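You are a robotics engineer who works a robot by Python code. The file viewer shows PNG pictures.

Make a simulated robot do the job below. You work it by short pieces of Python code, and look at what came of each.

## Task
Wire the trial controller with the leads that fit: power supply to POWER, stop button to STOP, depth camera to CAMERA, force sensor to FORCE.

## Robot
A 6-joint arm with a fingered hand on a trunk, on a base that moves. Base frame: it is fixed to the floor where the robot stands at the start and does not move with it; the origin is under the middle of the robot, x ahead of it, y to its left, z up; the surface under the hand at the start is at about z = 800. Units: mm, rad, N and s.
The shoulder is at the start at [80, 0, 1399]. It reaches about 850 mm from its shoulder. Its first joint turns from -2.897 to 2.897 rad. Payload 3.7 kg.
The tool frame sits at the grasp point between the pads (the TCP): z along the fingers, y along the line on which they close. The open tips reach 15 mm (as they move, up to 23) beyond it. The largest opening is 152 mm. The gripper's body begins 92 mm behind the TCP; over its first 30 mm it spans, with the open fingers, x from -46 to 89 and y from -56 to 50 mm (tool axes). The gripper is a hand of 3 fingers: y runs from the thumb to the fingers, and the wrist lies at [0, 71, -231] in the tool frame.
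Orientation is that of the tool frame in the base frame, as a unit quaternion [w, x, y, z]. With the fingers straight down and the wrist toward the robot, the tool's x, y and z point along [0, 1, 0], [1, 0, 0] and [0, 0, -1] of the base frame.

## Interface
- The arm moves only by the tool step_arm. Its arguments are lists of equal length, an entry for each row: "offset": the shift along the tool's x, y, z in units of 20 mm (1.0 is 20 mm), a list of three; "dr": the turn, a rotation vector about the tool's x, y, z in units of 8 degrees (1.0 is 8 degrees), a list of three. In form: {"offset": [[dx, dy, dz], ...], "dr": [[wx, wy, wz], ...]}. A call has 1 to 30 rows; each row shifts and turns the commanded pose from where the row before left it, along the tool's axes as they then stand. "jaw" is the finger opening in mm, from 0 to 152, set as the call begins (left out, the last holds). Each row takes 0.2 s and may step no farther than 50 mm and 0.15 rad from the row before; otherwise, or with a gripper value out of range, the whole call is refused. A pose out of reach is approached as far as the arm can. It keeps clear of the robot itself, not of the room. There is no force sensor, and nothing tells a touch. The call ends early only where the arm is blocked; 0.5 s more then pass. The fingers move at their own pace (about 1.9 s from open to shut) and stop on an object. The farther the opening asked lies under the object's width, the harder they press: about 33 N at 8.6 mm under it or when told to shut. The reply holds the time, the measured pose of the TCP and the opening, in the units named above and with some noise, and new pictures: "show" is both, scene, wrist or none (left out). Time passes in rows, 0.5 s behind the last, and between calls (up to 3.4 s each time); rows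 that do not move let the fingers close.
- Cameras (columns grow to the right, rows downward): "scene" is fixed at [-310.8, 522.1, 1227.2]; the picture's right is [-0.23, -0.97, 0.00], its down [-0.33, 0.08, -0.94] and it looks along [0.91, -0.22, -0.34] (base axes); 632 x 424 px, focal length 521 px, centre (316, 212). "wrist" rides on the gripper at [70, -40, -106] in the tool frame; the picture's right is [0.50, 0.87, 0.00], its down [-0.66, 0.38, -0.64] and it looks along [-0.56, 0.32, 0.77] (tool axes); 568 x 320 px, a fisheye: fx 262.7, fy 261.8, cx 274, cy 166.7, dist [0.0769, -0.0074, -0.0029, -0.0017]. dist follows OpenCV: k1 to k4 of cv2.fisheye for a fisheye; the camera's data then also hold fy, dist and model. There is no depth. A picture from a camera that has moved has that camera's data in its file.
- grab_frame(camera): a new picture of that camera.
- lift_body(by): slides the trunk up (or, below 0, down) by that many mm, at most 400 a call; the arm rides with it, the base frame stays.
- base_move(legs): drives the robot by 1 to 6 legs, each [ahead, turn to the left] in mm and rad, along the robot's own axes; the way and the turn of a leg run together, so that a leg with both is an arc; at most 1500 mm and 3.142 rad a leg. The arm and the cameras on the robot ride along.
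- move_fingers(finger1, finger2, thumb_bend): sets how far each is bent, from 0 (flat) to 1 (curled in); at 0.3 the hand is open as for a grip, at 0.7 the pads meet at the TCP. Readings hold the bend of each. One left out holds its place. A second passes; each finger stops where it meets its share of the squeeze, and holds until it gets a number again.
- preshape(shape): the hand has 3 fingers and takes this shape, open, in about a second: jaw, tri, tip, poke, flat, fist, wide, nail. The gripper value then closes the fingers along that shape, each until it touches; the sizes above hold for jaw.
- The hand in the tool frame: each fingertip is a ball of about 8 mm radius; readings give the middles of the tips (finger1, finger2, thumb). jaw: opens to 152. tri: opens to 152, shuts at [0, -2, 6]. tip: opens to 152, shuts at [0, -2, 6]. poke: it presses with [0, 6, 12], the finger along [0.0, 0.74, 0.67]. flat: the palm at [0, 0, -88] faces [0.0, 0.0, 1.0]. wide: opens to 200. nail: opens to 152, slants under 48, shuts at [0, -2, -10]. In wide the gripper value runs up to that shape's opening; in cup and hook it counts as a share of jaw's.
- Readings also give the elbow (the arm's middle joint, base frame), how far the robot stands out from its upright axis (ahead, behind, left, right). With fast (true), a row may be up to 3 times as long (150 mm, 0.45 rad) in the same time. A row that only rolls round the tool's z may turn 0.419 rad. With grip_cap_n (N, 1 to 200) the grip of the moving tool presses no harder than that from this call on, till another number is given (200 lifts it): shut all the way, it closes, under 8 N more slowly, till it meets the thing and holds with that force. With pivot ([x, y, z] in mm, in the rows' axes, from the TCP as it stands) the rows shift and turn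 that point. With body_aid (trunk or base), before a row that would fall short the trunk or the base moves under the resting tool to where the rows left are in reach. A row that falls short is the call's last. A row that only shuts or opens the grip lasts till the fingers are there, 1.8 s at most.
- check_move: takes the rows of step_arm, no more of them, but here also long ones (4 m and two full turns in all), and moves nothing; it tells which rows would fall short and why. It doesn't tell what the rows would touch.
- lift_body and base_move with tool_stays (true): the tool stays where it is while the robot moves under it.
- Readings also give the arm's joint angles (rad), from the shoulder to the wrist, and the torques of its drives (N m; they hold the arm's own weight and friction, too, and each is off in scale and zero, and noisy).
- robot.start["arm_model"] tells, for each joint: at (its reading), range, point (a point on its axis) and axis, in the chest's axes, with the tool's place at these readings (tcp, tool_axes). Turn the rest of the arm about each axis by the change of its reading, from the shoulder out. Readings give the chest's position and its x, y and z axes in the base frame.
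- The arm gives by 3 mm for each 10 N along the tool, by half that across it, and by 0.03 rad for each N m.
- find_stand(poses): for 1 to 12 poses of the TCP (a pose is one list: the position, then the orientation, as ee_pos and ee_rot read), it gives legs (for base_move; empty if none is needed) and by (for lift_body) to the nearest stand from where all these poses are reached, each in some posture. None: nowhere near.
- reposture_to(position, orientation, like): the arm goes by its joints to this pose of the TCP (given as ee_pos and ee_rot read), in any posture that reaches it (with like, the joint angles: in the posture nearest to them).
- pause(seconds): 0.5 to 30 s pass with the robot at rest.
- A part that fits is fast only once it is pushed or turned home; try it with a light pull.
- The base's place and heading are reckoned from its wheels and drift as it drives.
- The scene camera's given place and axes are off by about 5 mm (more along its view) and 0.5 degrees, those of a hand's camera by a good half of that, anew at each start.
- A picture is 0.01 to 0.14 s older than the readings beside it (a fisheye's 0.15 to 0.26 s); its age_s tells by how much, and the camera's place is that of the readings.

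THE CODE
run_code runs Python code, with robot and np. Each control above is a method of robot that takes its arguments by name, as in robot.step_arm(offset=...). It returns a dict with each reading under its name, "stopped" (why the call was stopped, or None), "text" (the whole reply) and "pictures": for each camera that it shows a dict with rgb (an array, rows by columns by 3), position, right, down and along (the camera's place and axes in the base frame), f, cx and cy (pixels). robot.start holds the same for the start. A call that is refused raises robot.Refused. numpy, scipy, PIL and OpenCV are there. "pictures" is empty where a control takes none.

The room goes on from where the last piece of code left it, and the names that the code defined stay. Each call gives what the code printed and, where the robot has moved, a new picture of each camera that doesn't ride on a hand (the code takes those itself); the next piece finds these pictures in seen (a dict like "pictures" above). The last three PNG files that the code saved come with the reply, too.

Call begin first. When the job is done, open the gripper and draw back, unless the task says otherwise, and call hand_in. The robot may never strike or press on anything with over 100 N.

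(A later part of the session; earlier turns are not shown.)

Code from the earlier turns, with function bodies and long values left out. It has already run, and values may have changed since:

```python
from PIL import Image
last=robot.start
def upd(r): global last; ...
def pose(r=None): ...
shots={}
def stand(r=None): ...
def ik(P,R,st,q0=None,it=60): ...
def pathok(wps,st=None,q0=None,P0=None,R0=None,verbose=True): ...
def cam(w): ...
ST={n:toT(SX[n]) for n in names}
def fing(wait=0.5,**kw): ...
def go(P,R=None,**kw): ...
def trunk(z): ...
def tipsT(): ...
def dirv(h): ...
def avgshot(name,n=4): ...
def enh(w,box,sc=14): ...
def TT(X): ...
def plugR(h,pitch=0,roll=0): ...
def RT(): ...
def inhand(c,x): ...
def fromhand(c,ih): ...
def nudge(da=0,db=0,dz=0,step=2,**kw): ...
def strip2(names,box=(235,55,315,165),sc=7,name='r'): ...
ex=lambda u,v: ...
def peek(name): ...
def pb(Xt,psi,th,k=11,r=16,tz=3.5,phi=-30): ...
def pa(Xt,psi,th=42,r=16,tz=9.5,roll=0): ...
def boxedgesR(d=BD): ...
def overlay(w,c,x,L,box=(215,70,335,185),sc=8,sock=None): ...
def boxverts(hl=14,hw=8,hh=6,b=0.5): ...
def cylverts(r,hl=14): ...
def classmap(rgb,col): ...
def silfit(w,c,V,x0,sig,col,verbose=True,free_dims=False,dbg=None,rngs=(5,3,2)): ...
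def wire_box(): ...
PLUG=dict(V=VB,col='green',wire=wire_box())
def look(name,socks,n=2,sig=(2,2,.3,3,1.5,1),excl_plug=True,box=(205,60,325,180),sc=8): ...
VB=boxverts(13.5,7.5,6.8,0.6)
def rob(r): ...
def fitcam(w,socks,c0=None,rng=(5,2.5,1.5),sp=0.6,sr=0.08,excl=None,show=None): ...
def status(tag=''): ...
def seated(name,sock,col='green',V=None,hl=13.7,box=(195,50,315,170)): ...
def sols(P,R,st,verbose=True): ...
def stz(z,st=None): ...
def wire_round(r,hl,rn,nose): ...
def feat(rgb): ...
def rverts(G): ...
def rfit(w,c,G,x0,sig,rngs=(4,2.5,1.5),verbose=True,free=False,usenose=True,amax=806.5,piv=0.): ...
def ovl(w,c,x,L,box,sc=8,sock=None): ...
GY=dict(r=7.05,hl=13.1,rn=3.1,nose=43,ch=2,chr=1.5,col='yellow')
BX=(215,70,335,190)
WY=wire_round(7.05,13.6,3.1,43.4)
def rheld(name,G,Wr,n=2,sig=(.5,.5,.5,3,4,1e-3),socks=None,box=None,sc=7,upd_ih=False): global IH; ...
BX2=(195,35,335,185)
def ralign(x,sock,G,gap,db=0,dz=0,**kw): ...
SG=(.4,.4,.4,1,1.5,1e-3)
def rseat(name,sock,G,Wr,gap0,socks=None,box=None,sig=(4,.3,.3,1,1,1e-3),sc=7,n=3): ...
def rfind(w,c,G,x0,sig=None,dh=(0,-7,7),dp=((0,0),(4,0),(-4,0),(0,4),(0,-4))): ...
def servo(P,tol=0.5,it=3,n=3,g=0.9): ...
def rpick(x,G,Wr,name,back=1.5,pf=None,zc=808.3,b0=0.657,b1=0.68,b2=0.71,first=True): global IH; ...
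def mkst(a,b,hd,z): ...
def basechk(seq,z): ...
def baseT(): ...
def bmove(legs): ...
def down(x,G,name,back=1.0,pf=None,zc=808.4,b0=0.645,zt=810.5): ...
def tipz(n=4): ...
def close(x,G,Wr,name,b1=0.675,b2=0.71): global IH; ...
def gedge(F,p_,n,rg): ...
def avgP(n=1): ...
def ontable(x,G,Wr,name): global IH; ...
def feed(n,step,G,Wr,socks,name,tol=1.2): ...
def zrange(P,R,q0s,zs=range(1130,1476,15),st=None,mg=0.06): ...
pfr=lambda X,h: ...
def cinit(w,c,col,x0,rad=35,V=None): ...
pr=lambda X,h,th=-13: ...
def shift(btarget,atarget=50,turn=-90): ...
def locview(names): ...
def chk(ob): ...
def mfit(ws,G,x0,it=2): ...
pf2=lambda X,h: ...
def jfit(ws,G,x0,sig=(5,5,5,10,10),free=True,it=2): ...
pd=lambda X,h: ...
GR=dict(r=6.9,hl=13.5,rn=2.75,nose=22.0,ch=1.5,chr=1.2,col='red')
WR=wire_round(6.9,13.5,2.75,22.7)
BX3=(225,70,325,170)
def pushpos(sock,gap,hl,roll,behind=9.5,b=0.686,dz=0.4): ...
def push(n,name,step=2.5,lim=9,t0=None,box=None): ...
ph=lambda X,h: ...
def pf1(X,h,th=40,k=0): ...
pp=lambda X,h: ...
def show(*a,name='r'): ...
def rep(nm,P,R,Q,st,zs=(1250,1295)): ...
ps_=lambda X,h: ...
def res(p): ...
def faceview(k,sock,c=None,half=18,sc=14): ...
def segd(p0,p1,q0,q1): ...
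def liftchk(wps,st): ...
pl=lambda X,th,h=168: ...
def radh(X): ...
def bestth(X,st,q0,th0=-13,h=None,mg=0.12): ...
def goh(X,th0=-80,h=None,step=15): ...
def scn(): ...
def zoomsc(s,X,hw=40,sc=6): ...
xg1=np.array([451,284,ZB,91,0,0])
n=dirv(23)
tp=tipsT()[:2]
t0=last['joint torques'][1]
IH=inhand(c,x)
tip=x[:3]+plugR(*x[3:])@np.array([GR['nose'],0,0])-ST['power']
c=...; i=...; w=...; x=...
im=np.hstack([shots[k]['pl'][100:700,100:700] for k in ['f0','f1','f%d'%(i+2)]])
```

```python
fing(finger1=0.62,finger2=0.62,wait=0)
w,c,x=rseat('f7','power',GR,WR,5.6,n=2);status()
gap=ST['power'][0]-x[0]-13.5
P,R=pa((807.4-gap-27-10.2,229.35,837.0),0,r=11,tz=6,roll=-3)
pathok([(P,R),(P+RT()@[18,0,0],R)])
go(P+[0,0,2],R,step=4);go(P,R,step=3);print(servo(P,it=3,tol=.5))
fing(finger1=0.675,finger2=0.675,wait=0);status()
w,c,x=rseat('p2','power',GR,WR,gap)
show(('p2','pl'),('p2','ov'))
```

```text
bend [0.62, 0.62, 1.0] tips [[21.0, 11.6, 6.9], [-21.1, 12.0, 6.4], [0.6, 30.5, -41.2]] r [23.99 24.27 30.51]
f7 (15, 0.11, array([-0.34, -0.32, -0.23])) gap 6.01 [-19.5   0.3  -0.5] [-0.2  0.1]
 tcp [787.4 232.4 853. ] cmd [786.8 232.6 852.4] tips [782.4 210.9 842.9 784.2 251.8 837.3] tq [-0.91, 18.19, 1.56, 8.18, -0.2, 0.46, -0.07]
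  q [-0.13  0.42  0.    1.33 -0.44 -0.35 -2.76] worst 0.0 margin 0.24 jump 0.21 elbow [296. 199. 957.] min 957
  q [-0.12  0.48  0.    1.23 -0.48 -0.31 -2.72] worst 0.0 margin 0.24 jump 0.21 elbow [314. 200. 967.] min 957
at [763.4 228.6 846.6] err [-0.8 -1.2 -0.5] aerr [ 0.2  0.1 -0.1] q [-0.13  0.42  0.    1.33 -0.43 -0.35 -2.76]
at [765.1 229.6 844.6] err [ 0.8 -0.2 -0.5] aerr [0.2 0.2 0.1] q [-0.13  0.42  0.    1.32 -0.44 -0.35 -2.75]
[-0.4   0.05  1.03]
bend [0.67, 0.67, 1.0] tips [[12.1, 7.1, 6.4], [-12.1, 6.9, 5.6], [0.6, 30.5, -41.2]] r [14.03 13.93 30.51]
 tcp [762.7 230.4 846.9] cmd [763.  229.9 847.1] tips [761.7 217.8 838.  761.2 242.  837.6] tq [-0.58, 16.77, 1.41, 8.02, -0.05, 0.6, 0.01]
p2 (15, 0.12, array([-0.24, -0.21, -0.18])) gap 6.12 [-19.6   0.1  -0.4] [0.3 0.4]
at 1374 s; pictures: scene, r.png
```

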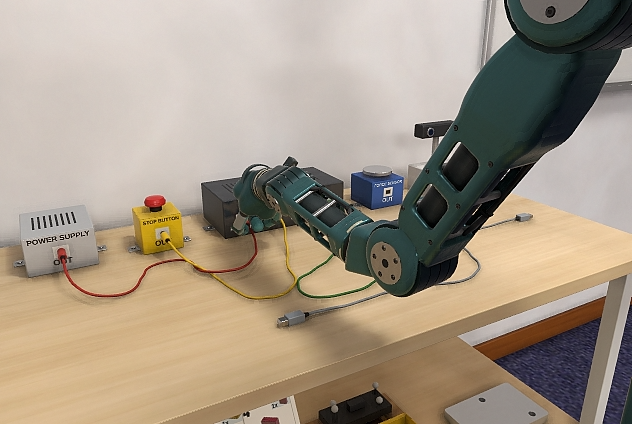

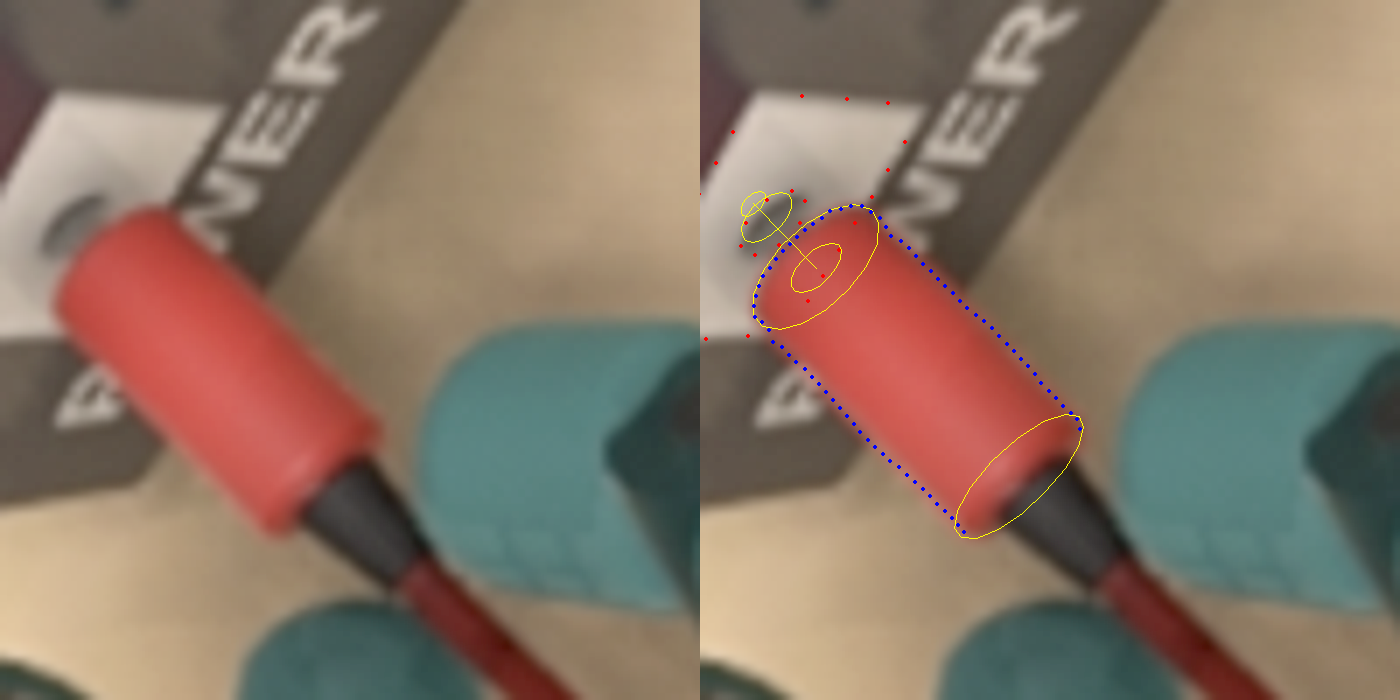

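```python
nudge(da=2.8,db=-0.4,dz=-2.0);status()
fing(finger1=0.69,finger2=0.69,wait=0);status()
fing(finger1=0.73,finger2=0.73,wait=0);status()
t0=17.3
for i in range(6):
    nudge(3,step=3);status();d=last['joint torques'][1]-t0;print('  ',np.array(last['fingertips'])[:2].ravel(),round(d,1))
    if d>9.0 or abs(last['fingertips'][0][0]-last['fingertips'][1][0])>21: break
w,c,x=rseat('p3','power',GR,WR,2.0,n=2)
show(('p3','pl'),('p3','ov'))
```

```text
tcp [766.3 229.6 844.5] cmd [765.8 229.5 845.1] tips [765.3 217.1 835.6 764.9 241.3 835.1] tq [-0.32, 17.48, 1.21, 8.24, -0.04, 0.64, -0.08]
bend [0.68, 0.69, 1.0] tips [[9.9, 6.4, 7.3], [-8.7, 5.2, 7.4], [0.6, 30.5, -41.2]] r [11.79 10.14 30.51]
 tcp [765.9 229.5 844.1] cmd [765.8 229.5 845.1] tips [766.1 219.1 834.9 767.  237.7 834.7] tq [-0.69, 18.49, 1.56, 8.24, -0.2, 0.79, -0.03]
bend [0.69, 0.69, 1.0] tips [[8.4, 4.8, 6.0], [-9.1, 4.9, 5.8], [0.6, 30.5, -41.2]] r [ 9.67 10.34 30.51]
 tcp [766.  229.5 844.4] cmd [765.8 229.5 845.1] tips [766.5 220.7 837.2 766.3 238.2 836.4] tq [-0.89, 17.91, 1.52, 8.72, -0.13, 0.76, -0.03]
 tcp [766.7 229.6 844.6] cmd [768.8 229.5 845.1] tips [767.1 220.8 837.3 766.9 238.3 836.6] tq [-0.38, 20.46, 1.25, 9.19, -0.27, 1.27, 0.02]
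   [ 8.4  4.8  6.  -9.1  4.9  5.8] 3.2
 tcp [768.1 228.6 844.2] cmd [771.8 229.5 845.1] tips [768.5 219.8 837.  768.3 237.3 836.2] tq [0.0, 23.06, 1.65, 9.51, -0.25, 1.66, -0.04]
   [ 8.4  4.8  6.  -9.1  4.9  5.8] 5.8
 tcp [769.3 228.8 843.4] cmd [774.8 229.5 845.1] tips [768.6 219.3 837.1 768.9 237.7 836.2] tq [0.15, 25.13, 1.46, 10.54, -0.27, 1.95, -0.06]
   [ 9.2  5.   4.6 -9.2  4.8  4.8] 7.8
 tcp [772.9 230.5 843.4] cmd [777.8 229.5 845.1] tips [772.3 221.  837.1 772.5 239.4 836.2] tq [-0.34, 22.85, 1.33, 10.04, -0.31, 1.63, 0.03]
   [ 9.2  5.   4.6 -9.2  4.8  4.8] 5.6
 tcp [775.5 230.9 844.2] cmd [780.8 229.5 845.1] tips [774.9 221.4 837.9 775.1 239.8 837. ] tq [-0.19, 24.73, 1.43, 10.23, -0.15, 1.89, -0.01]
   [ 9.2  5.   4.6 -9.2  4.8  4.8] 7.4
 tcp [776.  229.9 843.4] cmd [783.8 229.5 845.1] tips [775.2 220.3 837.1 775.6 238.7 836.2] tq [-0.7, 27.12, 1.6, 10.88, -0.17, 2.32, 0.03]
   [ 9.2  5.   4.6 -9.2  4.8  4.8] 9.8
p3 (14, 0.13, array([0.53, 0.12, 0.32])) gap -0.05 [-13.5   0.1  -0.2] [0.4 0.1]
at 1382 s; pictures: scene, r.png
```

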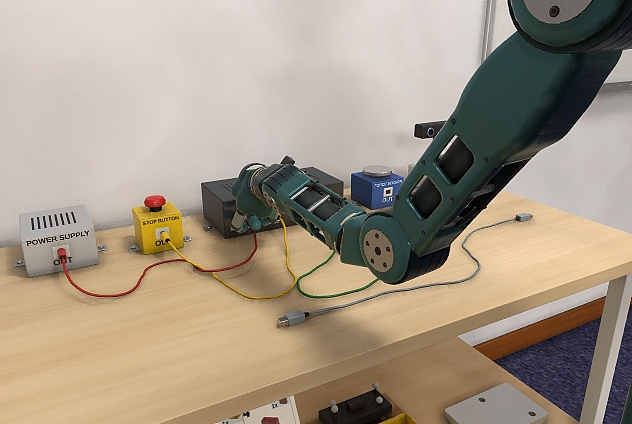

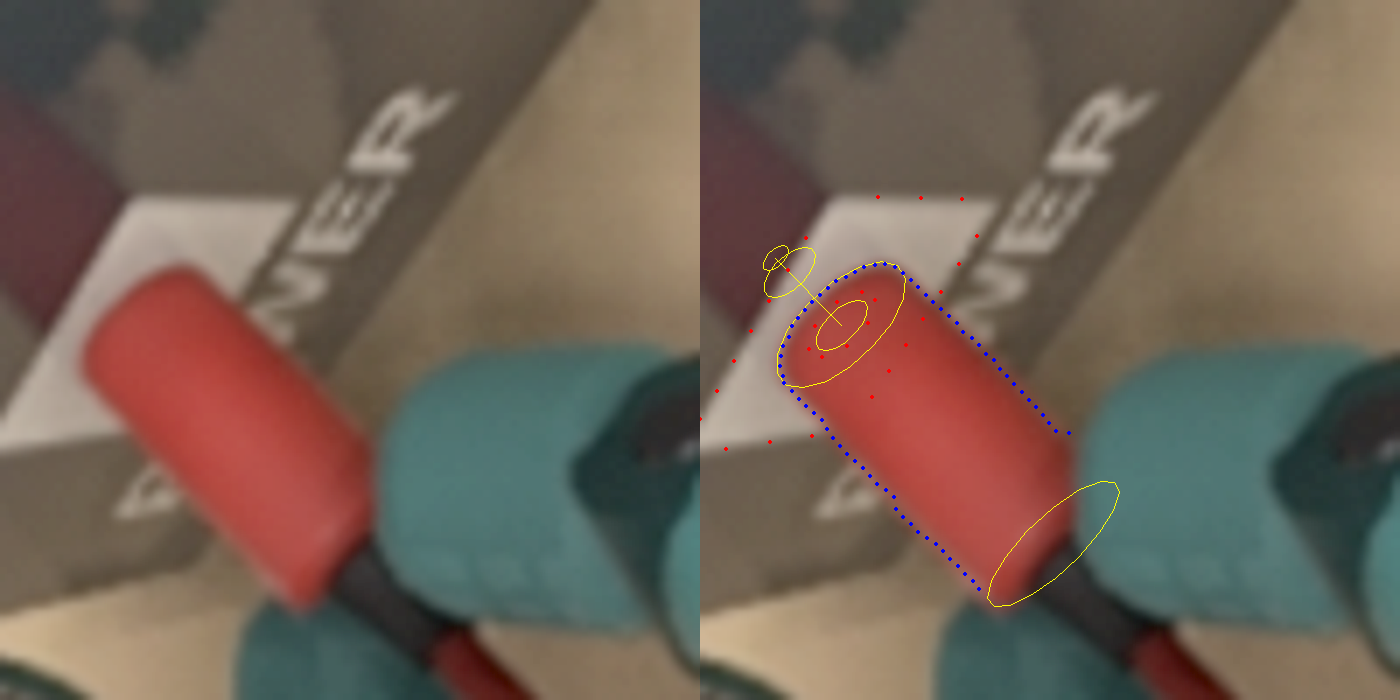

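```python
nudge(-7,step=3);status()
fing(finger1=0.6,finger2=0.6,wait=0)
nudge(da=-8,dz=4,step=3)
w,c,x=rseat('p4','power',GR,WR,0.3)
nudge(da=-15,dz=45,step=10)
P,R=pa((807.4-12.6-27.2-12,394.4,837.0),0,r=11,tz=6,roll=0)
wps=[(P+RT()@[-15,0,50],R),(P+[0,0,12],R)]
pathok(wps+[(P,R),(P+RT()@[32,0,0],R)])
for p_ in wps: go(*p_,step=15)
w,c,x=rseat('q0','sb',GY,WY,12.6,box=BX2,sc=6)
show(('p4','pl'),('q0','ov'))
```

```text
tcp [775.  230.7 844.9] cmd [776.8 229.5 845.1] tips [774.3 221.2 838.6 774.6 239.6 837.7] tq [-1.04, 20.14, 1.49, 9.47, -0.14, 1.25, 0.08]
bend [0.6, 0.6, 1.0] tips [[24.3, 14.0, 5.3], [-24.0, 13.8, 6.9], [0.6, 30.5, -41.2]] r [28.04 27.68 30.51]
p4 (15, 0.08, array([-0.34, -0.16, -0.18])) gap -0.19 [-13.3   0.3  -0.1] [-0.2 -0.4]
  q [-0.48  0.53  0.    1.34 -0.89 -0.65 -2.29] worst 0.0 margin 0.16 jump 0.07 elbow [305. 270. 978.] min 956
  q [-0.47  0.56  0.    1.13 -1.09 -0.55 -2.05] worst 0.1 margin 0.16 jump 0.14 elbow [315. 272. 985.] min 956
  q [-0.47  0.56  0.    1.08 -1.16 -0.52 -1.97] worst 0.1 margin 0.16 jump 0.14 elbow [315. 272. 986.] min 956
  q [-0.44  0.69  0.    0.84 -1.33 -0.46 -1.77] worst 0.1 margin 0.16 jump 0.14 elbow [ 347.  281. 1014.] min 956
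at [740.7 394.5 895.1] err [ 0.   0.1 -0. ] aerr [-0.3  0.3 -0.1] q [-0.48  0.53  0.    1.34 -0.88 -0.66 -2.3 ]
at [754.8 393.3 856.6] err [-0.8 -1.1 -0.5] aerr [0.2 0.2 0. ] q [-0.46  0.56  0.    1.12 -1.08 -0.55 -2.05]
q0 (17, 0.1, array([-0.36,  0.28,  0.07])) gap 12.62 [-26.2   0.1  -0.5] [0.  0.1]
at 1391 s; pictures: scene, r.png
```

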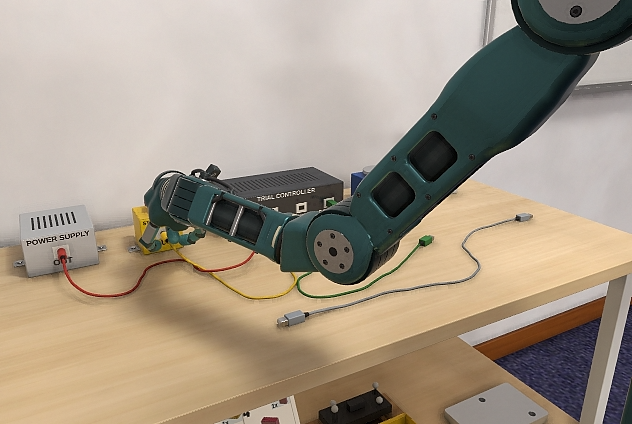

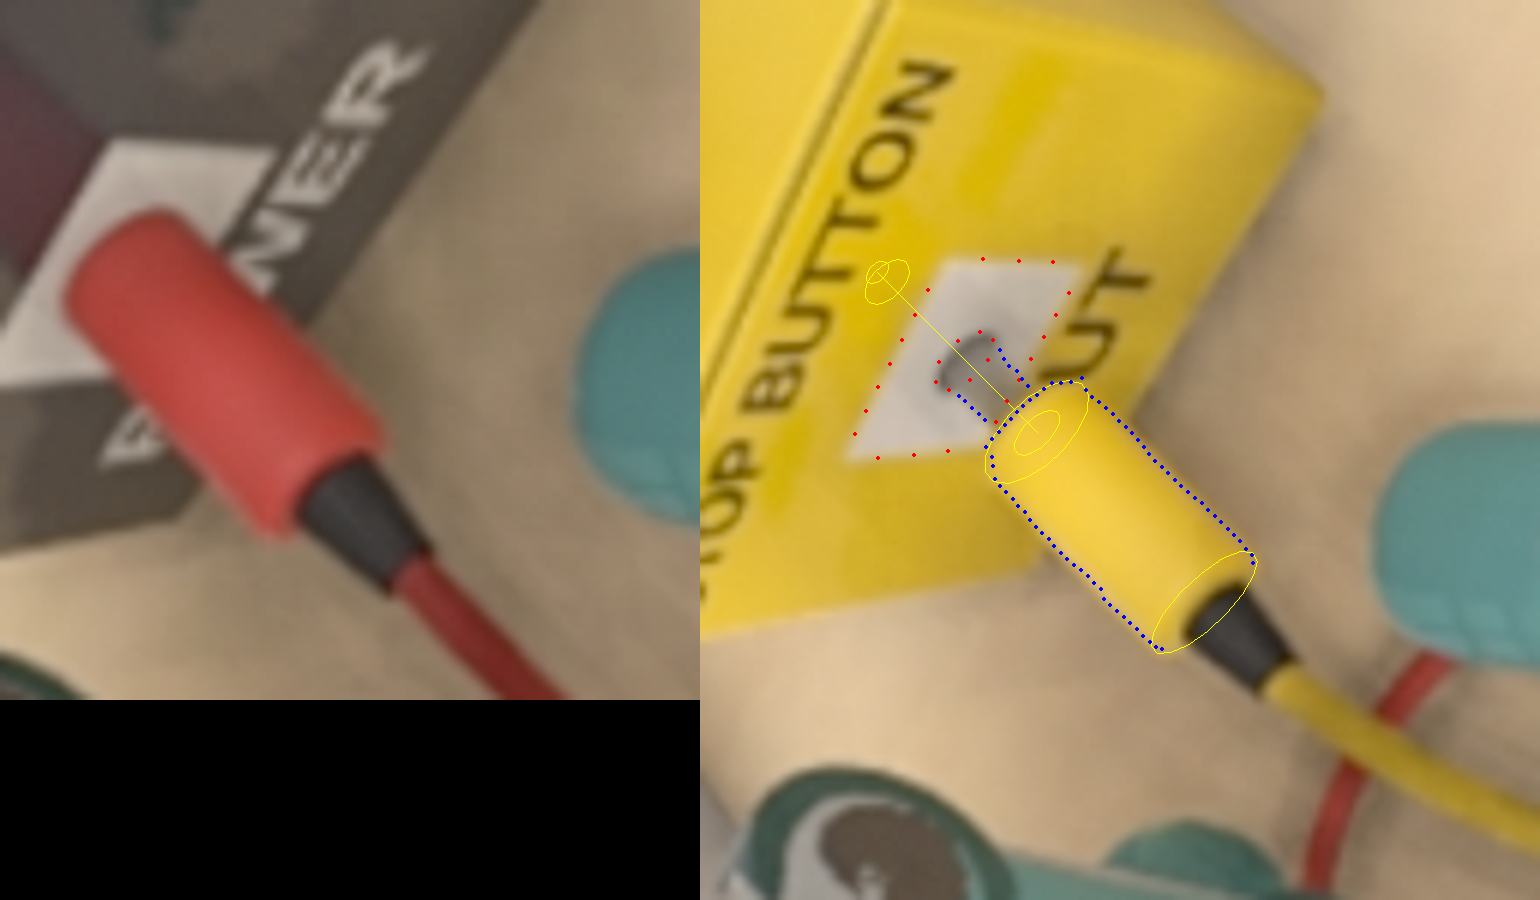

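```python
P,R=pa((807.4-12.6-27.2-8.6,394.5,836.6),0,r=11,tz=6,roll=0)
go(P,R,step=4);print(servo(P,it=3,tol=.5));status()
t0=last['joint torques'][1]
fing(finger1=0.69,finger2=0.69,wait=0);status()
fing(finger1=0.73,finger2=0.73,wait=0);status()
for i in range(9):
    nudge(3,step=3);status();d=last['joint torques'][1]-t0;print('  ',np.array(last['fingertips'])[:2].ravel(),round(d,1))
    if d>9.0 or abs(last['fingertips'][0][0]-last['fingertips'][1][0])>21: break
w,c,x=rseat('q1','sb',GY,WY,1.0,n=2)
show(('q1','pl'),('q1','ov'))
```

```text
at [759.7 395.2 843.8] err [ 0.6  0.7 -0.9] aerr [0.3 0.3 0.1] q [-0.46  0.58  0.    1.05 -1.17 -0.52 -1.95]
[ 0.03 -0.25 -0.56]
 tcp [759.  394.7 845.3] cmd [758.8 393.6 844. ] tips [752.1 370.5 831.9 753.3 418.8 831.1] tq [-0.61, 18.88, 1.45, 7.99, -0.32, 0.18, 0.0]
bend [0.68, 0.68, 1.0] tips [[8.9, 4.1, 7.4], [-8.8, 5.4, 6.6], [-0.1, 30.0, -41.1]] r [ 9.8  10.32 30.  ]
 tcp [758.8 394.7 845.2] cmd [758.8 393.6 844. ] tips [760.7 385.8 836.9 759.2 403.6 836.7] tq [-0.68, 19.31, 1.55, 8.67, -0.37, 0.22, -0.12]
bend [0.7, 0.7, 1.0] tips [[8.1, 4.9, 5.8], [-7.9, 4.7, 5.1], [-0.1, 30.7, -40.3]] r [ 9.47  9.19 30.7 ]
 tcp [758.7 394.5 844.2] cmd [758.8 393.6 844. ] tips [758.9 386.5 836.6 758.6 402.5 837.3] tq [-0.89, 20.71, 1.61, 8.98, -0.45, 0.36, 0.0]
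 tcp [759.9 394.1 843.3] cmd [761.8 393.6 844. ] tips [760.2 386.  835.7 759.8 402.  836.4] tq [0.35, 22.85, 1.41, 9.6, -0.76, 0.49, -0.01]
   [ 8.1  4.9  5.8 -7.9  4.7  5.1] 4.0
 tcp [761.5 395.2 842.4] cmd [764.8 393.6 844. ] tips [761.1 387.  835.8 762.6 402.2 835.4] tq [1.7, 26.13, 1.65, 10.67, -1.11, 0.67, -0.03]
   [ 8.2  4.7  4.6 -7.   3.9  5.9] 7.2
 tcp [762.5 393.6 840.8] cmd [767.8 393.6 844. ] tips [762.5 386.8 834.6 762.1 399.8 835.7] tq [1.56, 28.91, 1.29, 12.48, -1.3, 0.81, 0.03]
   [ 6.8  4.1  4.6 -6.2  3.7  3.6] 10.0
q1 (15, 0.11, array([-0.9 ,  0.39, -0.06])) gap 2.19 [-15.8   0.2   0. ] [-0.5 -0.4]
at 1400 s; pictures: scene, r.png
```

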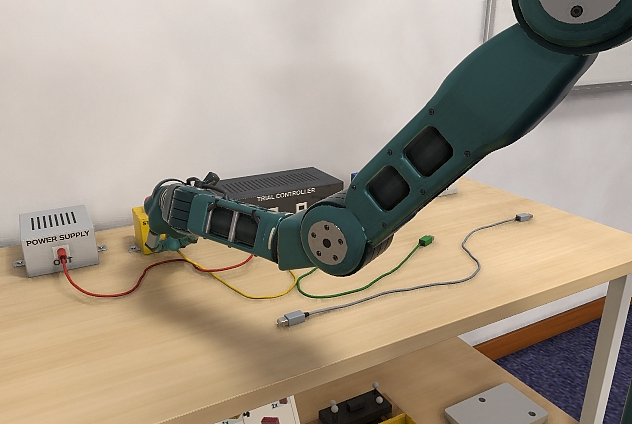

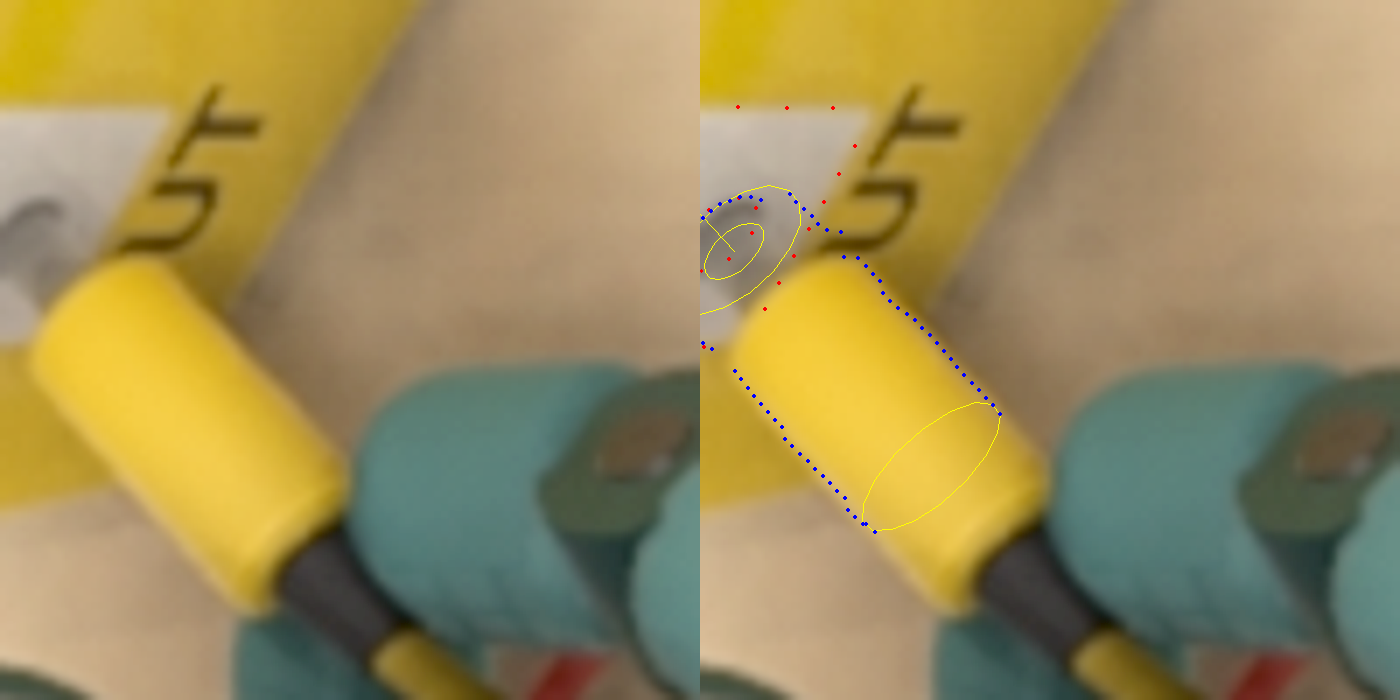

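```python
nudge(-9,step=3);status()
fing(finger1=0.64,finger2=0.64,wait=0)
w,c,x=rseat('q2','sb',GY,WY,12.6,box=BX2,sc=6)
gap=807.4-x[0]-13.6
P,R=pa((807.4-gap-27.2-9.5,394.4,839.0),0,r=11,tz=6,roll=0)
go(P,R,step=3);print(servo(P,it=3,tol=.5));status()
t0=last['joint torques'][1]
fing(finger1=0.695,finger2=0.695,wait=0);status()
for i in range(4):
    nudge(2.5,0,0.4 if i else 0,step=3);upd(robot.pause(seconds=0.5));status();d=last['joint torques'][1]-t0;print('  ',np.array(last['fingertips'])[:2].ravel(),round(d,1))
    if d>9.0 or abs(last['fingertips'][0][0]-last['fingertips'][1][0])>21: break
w,c,x=rseat('q3','sb',GY,WY,10.0,n=2,box=BX2,sc=6)
show(('q2','ov'),('q3','ov'))
```

```text
tcp [760.8 392.9 841.4] cmd [758.8 393.6 844. ] tips [761.4 387.2 835.4 761.9 399.7 835. ] tq [-1.06, 23.09, 1.88, 11.84, -0.95, 0.43, -0.02]
bend [0.64, 0.64, 1.0] tips [[16.7, 9.4, 5.7], [-18.0, 10.1, 6.2], [-0.2, 29.5, -41.1]] r [19.16 20.64 29.5 ]
q2 (17, 0.07, array([-0.72,  0.36, -0.03])) gap 11.65 [-25.3   0.   -0.5] [ 0.3 -0.2]
at [759.6 393.6 848.6] err [ 0.5 -0.8  1.5] aerr [ 0.1 -0.3  0. ] q [-0.46  0.57  0.    1.07 -1.16 -0.52 -1.96]
[ 0.12 -1.    0.94]
 tcp [757.4 393.1 847. ] cmd [758.6 393.7 847.7] tips [754.2 376.4 836.4 754.1 411.1 835.7] tq [-0.61, 18.84, 1.53, 8.14, -0.37, 0.14, -0.01]
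bend [0.68, 0.68, 1.0] tips [[9.1, 5.5, 6.6], [-9.6, 5.0, 7.3], [0.2, 28.7, -40.9]] r [10.63 10.82 28.7 ]
 tcp [756.7 393.3 847.3] cmd [758.6 393.7 847.7] tips [757.  384.2 838.7 757.9 402.9 838.5] tq [-0.25, 20.3, 1.45, 8.05, -0.52, 0.33, -0.02]
 tcp [758.4 394.7 846.9] cmd [761.1 393.7 847.7] tips [759.2 385.4 839.3 759.1 403.2 839.5] tq [0.57, 21.63, 1.6, 9.04, -0.68, 0.37, -0.06]
   [ 9.3  4.5  6.2 -8.5  4.5  5.9] 2.8
 tcp [759.5 394.5 847. ] cmd [763.6 393.7 848.1] tips [758.6 383.9 838.7 760.1 403.  839.6] tq [0.88, 23.44, 1.4, 9.53, -0.83, 0.56, -0.02]
   [10.6  6.2  5.6 -8.5  4.5  5.9] 4.6
 tcp [762.7 394.4 848.6] cmd [766.1 393.7 848.5] tips [763.7 385.7 839.1 763.3 404.  838.6] tq [0.27, 22.72, 1.34, 9.21, -0.67, 0.58, 0.09]
   [ 8.7  5.6  7.8 -9.6  6.2  7.8] 3.9
 tcp [765.2 394.8 848.8] cmd [768.6 393.7 848.9] tips [765.7 384.4 839.2 764.9 404.7 839.8] tq [0.63, 24.15, 1.73, 9.71, -0.81, 0.49, 0.03]
   [10.4  6.   7.5 -9.9  6.2  6.6] 5.3
q3 (17, 0.13, array([-1.2 ,  0.19, -0.28])) gap 10.52 [-24.1   0.4  -0.1] [-0.3 -0.5]
at 1413 s; pictures: scene, r.png
```

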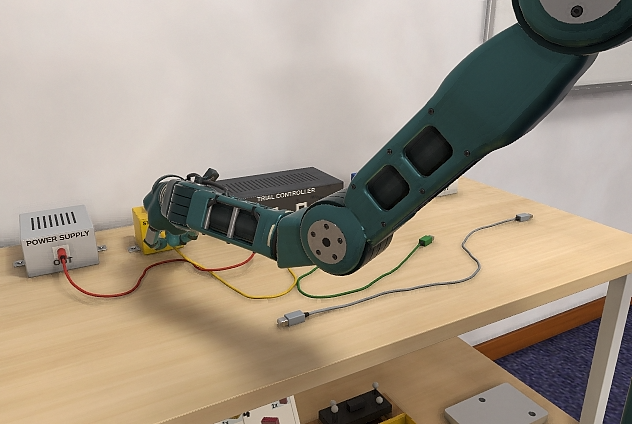

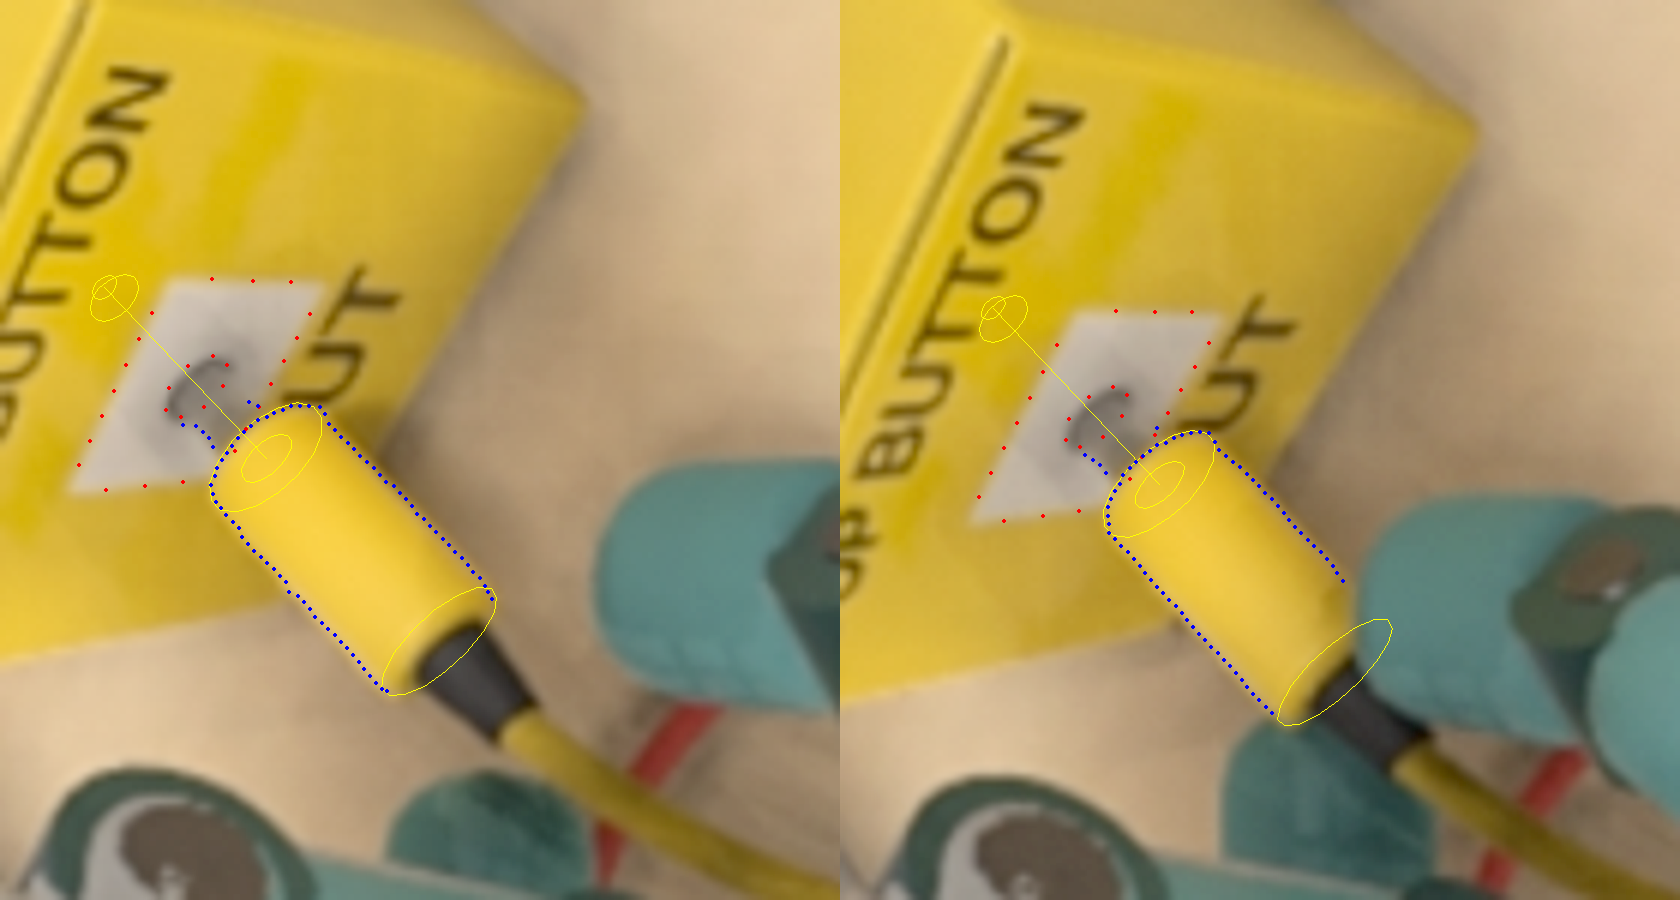

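```python
fing(finger1=0.715,finger2=0.715,wait=0);status()
for i in range(8):
    tp=tipsT()[:2].mean(0)
    nudge(2.5,np.clip(0.4*(394.4-tp[1]),-.5,.5),np.clip(0.5*(838.8-tp[2]),-.7,.7),step=3);status();d=last['joint torques'][1]-t0;print('  ',np.array(last['fingertips'])[:2].ravel(),round(d,1))
    if d>9.5 or abs(last['fingertips'][0][0]-last['fingertips'][1][0])>22: break
g0=max(0,807.4-27.2-(tipsT()[:2,0].mean()+4.8));print(g0)
w,c,x=rseat('q4','sb',GY,WY,g0,n=2,box=BX2,sc=6)
show(('q4','pl'),('q4','ov'))
```

```text
bend [0.68, 0.69, 1.0] tips [[8.7, 4.5, 6.7], [-9.5, 4.7, 7.0], [0.2, 28.5, -41.9]] r [ 9.79 10.6  28.5 ]
 tcp [764.1 394.3 848.1] cmd [768.6 393.7 848.9] tips [765.2 385.5 840.1 765.3 403.7 839.7] tq [1.28, 25.05, 1.66, 10.26, -0.95, 0.59, -0.04]
 tcp [765.2 395.3 846. ] cmd [771.1 393.6 848.3] tips [766.3 386.6 838.  766.3 404.8 837.6] tq [1.69, 25.96, 1.56, 10.49, -1.02, 0.62, -0.09]
   [ 8.7  4.5  6.7 -9.5  4.7  7. ] 7.1
 tcp [769.6 395.4 846. ] cmd [773.6 393.1 848.8] tips [770.8 386.7 838.  770.8 404.9 837.7] tq [2.19, 25.75, 1.22, 10.34, -1.11, 0.56, -0.05]
   [ 8.7  4.5  6.7 -9.5  4.7  7. ] 6.9
 tcp [771.4 394.5 846. ] cmd [776.1 392.6 849.3] tips [772.5 385.8 838.  772.5 404.  837.7] tq [2.06, 26.66, 1.62, 10.76, -1.13, 0.48, -0.05]
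   [ 8.7  4.5  6.7 -9.5  4.7  7. ] 7.8
 tcp [773.8 394.1 846.5] cmd [778.6 392.4 849.8] tips [774.9 385.4 838.5 774.9 403.6 838.1] tq [2.15, 27.44, 1.58, 10.81, -1.23, 0.49, -0.05]
   [ 8.7  4.5  6.7 -9.5  4.7  7. ] 8.6
 tcp [776.2 392.8 847.9] cmd [781.1 392.3 850. ] tips [777.1 382.8 838.6 776.3 403.1 839. ] tq [2.4, 27.68, 1.61, 11.05, -1.14, 0.51, -0.1]
   [ 10.    5.5   7.5 -10.3   5.8   6.7] 8.8
 tcp [775.6 394.2 847.2] cmd [783.6 392.8 850. ] tips [776.5 385.6 839.6 776.  403.6 838.9] tq [1.8, 30.08, 1.85, 12.35, -1.41, 0.73, 0.01]
   [ 8.6  4.4  6.3 -9.4  5.2  6.4] 11.2
0
q4 (14, 0.07, array([-0.31, -0.18, -0.22])) gap -0.15 [-13.5   0.2  -0.2] [ 0.  -0.7]
at 1417 s; pictures: scene, r.png
```

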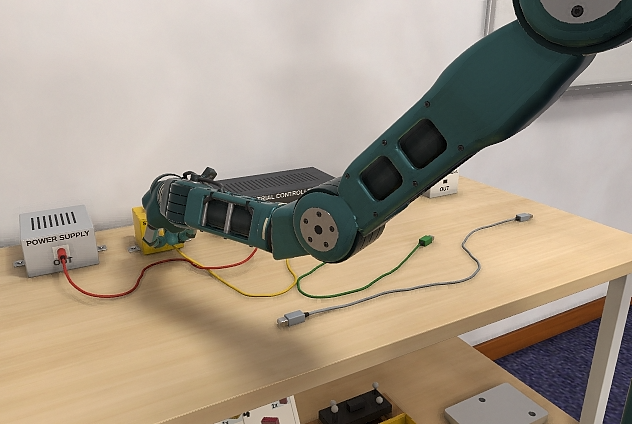

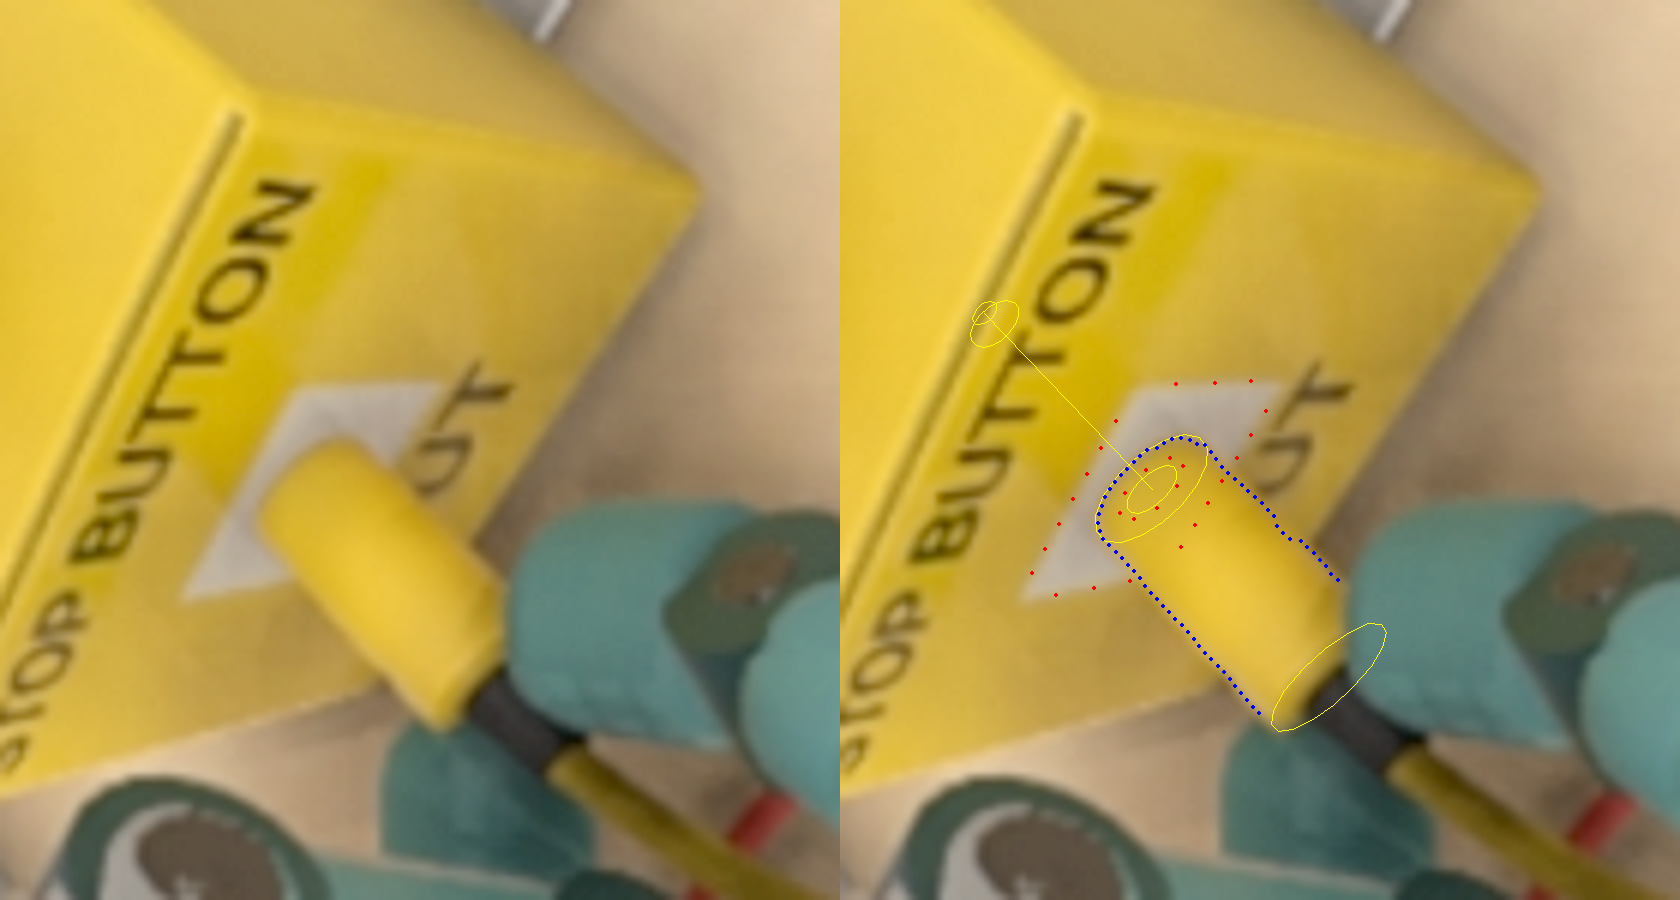

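```python
nudge(-7.5,0.6,-2,step=3);status()
fing(finger1=0.6,finger2=0.6,wait=0)
nudge(da=-8,dz=4,step=3)
w,c,x=rseat('q5','sb',GY,WY,0.3);show(('q5','pl'),('q5','ov'))
nudge(da=-20,dz=45,step=10)
go(*pa((600,330,910),-15),step=20)
rep('gr1',*pa((451,281,809),91),[[0.3,0.3,0,1.5,1.4,-1.7,1.7]],stand(),zs=(1280,1340,1400))
turn=[pa((540,280,900),-50,th=20),pa((520,260,880),-90,th=-15),pa((520,260,880),-135,th=-32),pa((520,260,880),180,th=-35),pa((510,260,880),135,th=-25),pa((480,270,870),95,th=0),pa((455,278,850),91,th=30),pa((451,281,835),91)]
for z in [1400,1440]:
    print(z);pathok(turn,st=stz(z),q0=ik(*pose(),stz(z),last['joint angles'])[0])
```

```text
tcp [774.5 394.2 845. ] cmd [776.1 393.4 848. ] tips [775.4 385.6 837.4 774.9 403.6 836.8] tq [0.34, 22.4, 1.5, 9.5, -0.77, 0.2, -0.06]
bend [0.6, 0.6, 1.0] tips [[24.0, 14.2, 5.6], [-23.9, 13.3, 5.4], [0.2, 30.6, -40.2]] r [27.89 27.35 30.6 ]
q5 (14, 0.06, array([-0.5 ,  0.22, -0.02])) gap -0.14 [-13.5   0.3  -0.4] [-0.3 -0.9]
at [598.7 331.1 921.8] err [-0.9  1.  -0.6] aerr [ 0.2  0.1 -0.1] q [-0.64  0.22  0.    1.95 -1.05 -1.14 -2.33]
   gr1 [1250] [1430] [array([ 0.31,  0.13,  0.  ,  1.57,  1.47, -1.9 ,  1.66]), array([ 0.31,  0.15,  0.  ,  1.32,  1.39, -1.86,  1.42]), array([ 0.31,  0.23,  0.  ,  0.95,  1.32, -1.8 ,  1.14])]
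1400
  q [-0.57  0.27  0.    1.53 -1.04 -1.59 -1.82] worst 0.0 margin 0.42 jump 0.07 elbow [ 231.  242. 1080.] min 1068
  q [-0.2   0.32  0.    1.54 -0.46 -1.92 -1.5 ] worst 0.0 margin 0.09 jump 0.07 elbow [ 265.  203. 1087.] min 1068
  q [-0.09  0.14  0.    1.75 -0.1  -2.   -0.72] worst 0.3 margin 0.0 jump 0.07 elbow [ 210.  182. 1067.] min 1067
  q [-0.26  0.07  0.    1.82  0.03 -1.98  0.29] worst 0.7 margin 0.0 jump 0.08 elbow [ 184.  189. 1062.] min 1062
  q [-0.31  0.23  0.    1.66  0.26 -2.    1.2 ] worst 1.9 margin 0.0 jump 0.08 elbow [ 233.  209. 1076.] min 1062
  q [-0.08  0.19  0.    1.66  0.72 -1.78  1.76] worst 1.9 margin 0.0 jump 0.08 elbow [ 226.  183. 1072.] min 1062
  q [ 0.22  0.12  0.    1.43  1.21 -1.78  1.48] worst 1.9 margin 0.0 jump 0.08 elbow [ 203.  157. 1066.] min 1062
  q [ 0.31  0.19  0.    1.13  1.35 -1.83  1.27] worst 1.9 margin 0.0 jump 0.11 elbow [ 221.  145. 1071.] min 1062
1440
  q [-0.57  0.27  0.    1.38 -1.04 -1.51 -1.69] worst 0.0 margin 0.49 jump 0.06 elbow [ 230.  242. 1120.] min 1109
  q [-0.2   0.31  0.    1.4  -0.44 -1.79 -1.44] worst 0.0 margin 0.22 jump 0.06 elbow [ 262.  202. 1126.] min 1109
  q [-0.09  0.13  0.    1.62 -0.09 -1.85 -0.71] worst 0.0 margin 0.14 jump 0.06 elbow [ 205.  181. 1106.] min 1106
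  q [-0.26  0.06  0.    1.69  0.02 -1.83  0.28] worst 0.0 margin 0.14 jump 0.08 elbow [ 180.  188. 1101.] min 1101
  q [-0.31  0.21  0.    1.53  0.24 -1.85  1.17] worst 0.0 margin 0.13 jump 0.08 elbow [ 228.  207. 1114.] min 1101
  q [-0.08  0.18  0.    1.52  0.7  -1.67  1.66] worst 0.0 margin 0.13 jump 0.08 elbow [ 223.  182. 1111.] min 1101
  q [ 0.22  0.15  0.    1.24  1.18 -1.72  1.32] worst 0.0 margin 0.13 jump 0.08 elbow [ 212.  155. 1108.] min 1101
  q [ 0.31  0.27  0.    0.84  1.3  -1.78  1.05] worst 0.0 margin 0.13 jump 0.16 elbow [ 246.  137. 1120.] min 1101
at 1425 s; pictures: scene, r.png
```

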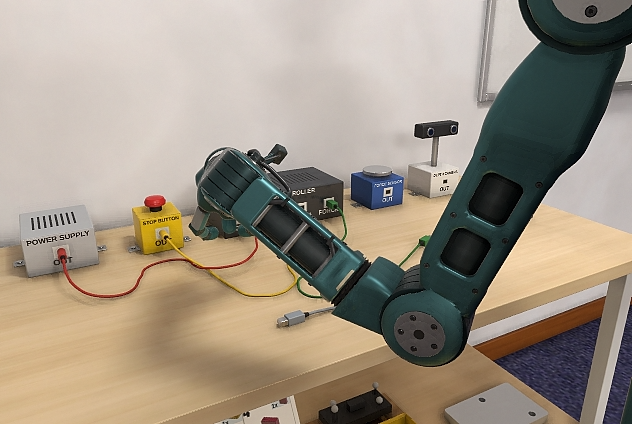

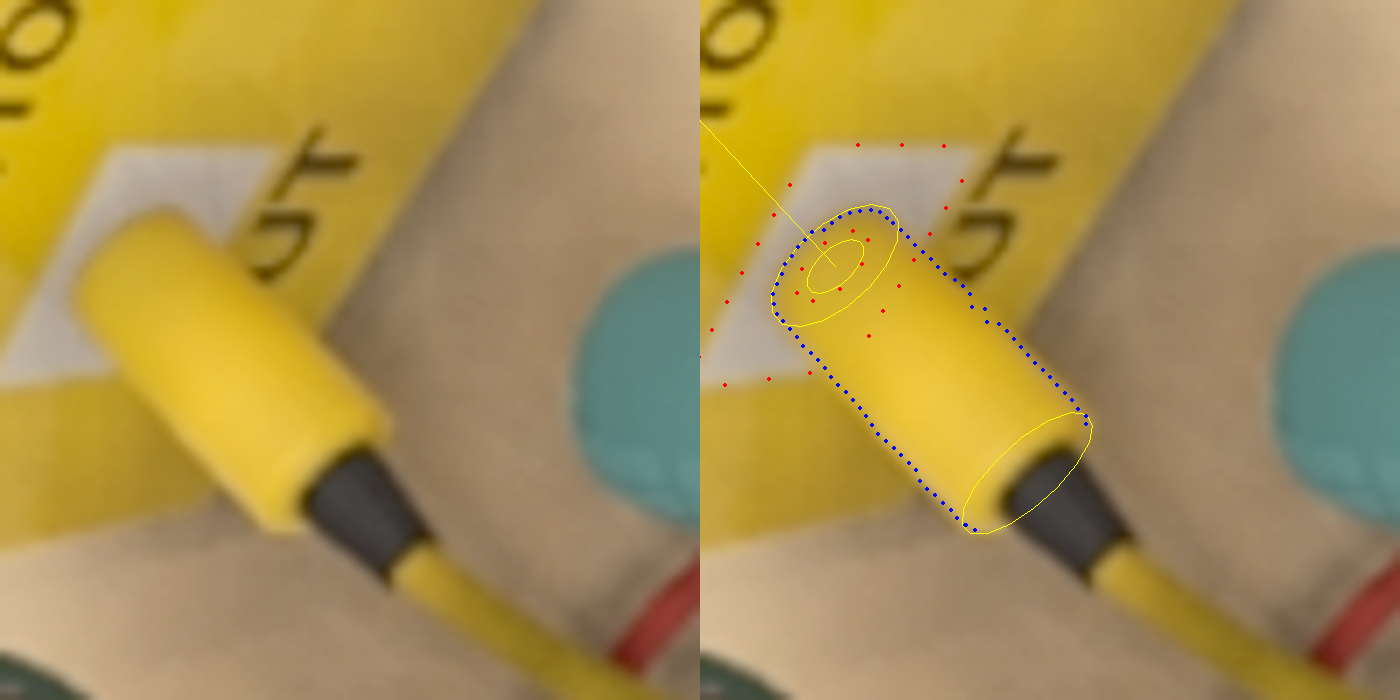

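```python
trunk(1440)
fing(finger1=0.58,finger2=0.58,wait=0)
for P,R in turn[:-1]: go(P,R,step=20,verbose=False)
trunk(1295)
go(*pa((451,280,832),91),step=10)
PLUG['col']='grey'
w=avgshot('i0',3);c=cam(w);x=silfit(w,c,VB,xg1,[3,3,1e-4,6,1e-4,1e-4],'grey',rngs=(8,5,3,2))
w['ov']=overlay(w,c,x,PLUG['wire'],box=BX,sc=7);w['pl']=enh(w,BX,7);show(('i0','pl'),('i0','ov'))
carry=[pa((470,282,835),88),pa((570,250,845),55),pa((670,185,850),25),pa((735,105,845),6),pa((755,89,840),0),pa((792,89,839),0)]
pathok([pa((451,281,809),91)]+carry)
```

```text
trunk 1439.3 None elbow [ 194.  228. 1105.]
bend [0.57, 0.57, 1.0] tips [[28.0, 15.2, 6.0], [-27.4, 15.3, 5.6], [0.3, 28.6, -39.9]] r [31.86 31.38 28.6 ]
trunk 1295.2 None elbow [206. 157. 959.]
at [450.8 278.9 842.1] err [-0.2 -0.7 -2.3] aerr [0.4 0.  0.1] q [ 0.32  0.13  0.    1.59  1.48 -1.9   1.68]
sil [452.54 283.95 807.6   88.24   0.    -0.  ] sd [0.1 0.2 0.  0.5 0.  0. ] n 34 rms 0.78 
  q [ 0.31  0.13  0.    1.51  1.45 -1.89  1.6 ] worst 0.0 margin 0.11 jump 0.04 elbow [203. 151. 962.] min 962
  q [ 0.3   0.15  0.    1.58  1.47 -1.84  1.7 ] worst 0.0 margin 0.11 jump 0.05 elbow [210. 150. 963.] min 962
  q [ 0.3   0.12  0.    1.67  1.36 -1.29  1.84] worst 0.0 margin 0.11 jump 0.07 elbow [199. 154. 960.] min 960
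  q [ 0.23  0.19  0.    1.58  1.11 -0.73  2.05] worst 0.0 margin 0.11 jump 0.07 elbow [225. 153. 967.] min 960
  q [ 0.24  0.35  0.    1.34  0.91 -0.42  2.22] worst 0.0 margin 0.11 jump 0.07 elbow [271. 142. 986.] min 960
  q [ 0.22  0.4   0.    1.23  0.79 -0.28  2.35] worst 0.1 margin 0.11 jump 0.07 elbow [290. 142. 995.] min 960
  q [ 0.2   0.54  0.    0.99  1.06 -0.21  2.06] worst 0.1 margin 0.11 jump 0.18 elbow [ 329.  137. 1021.] min 960
at 1446 s; pictures: scene, r.png
```

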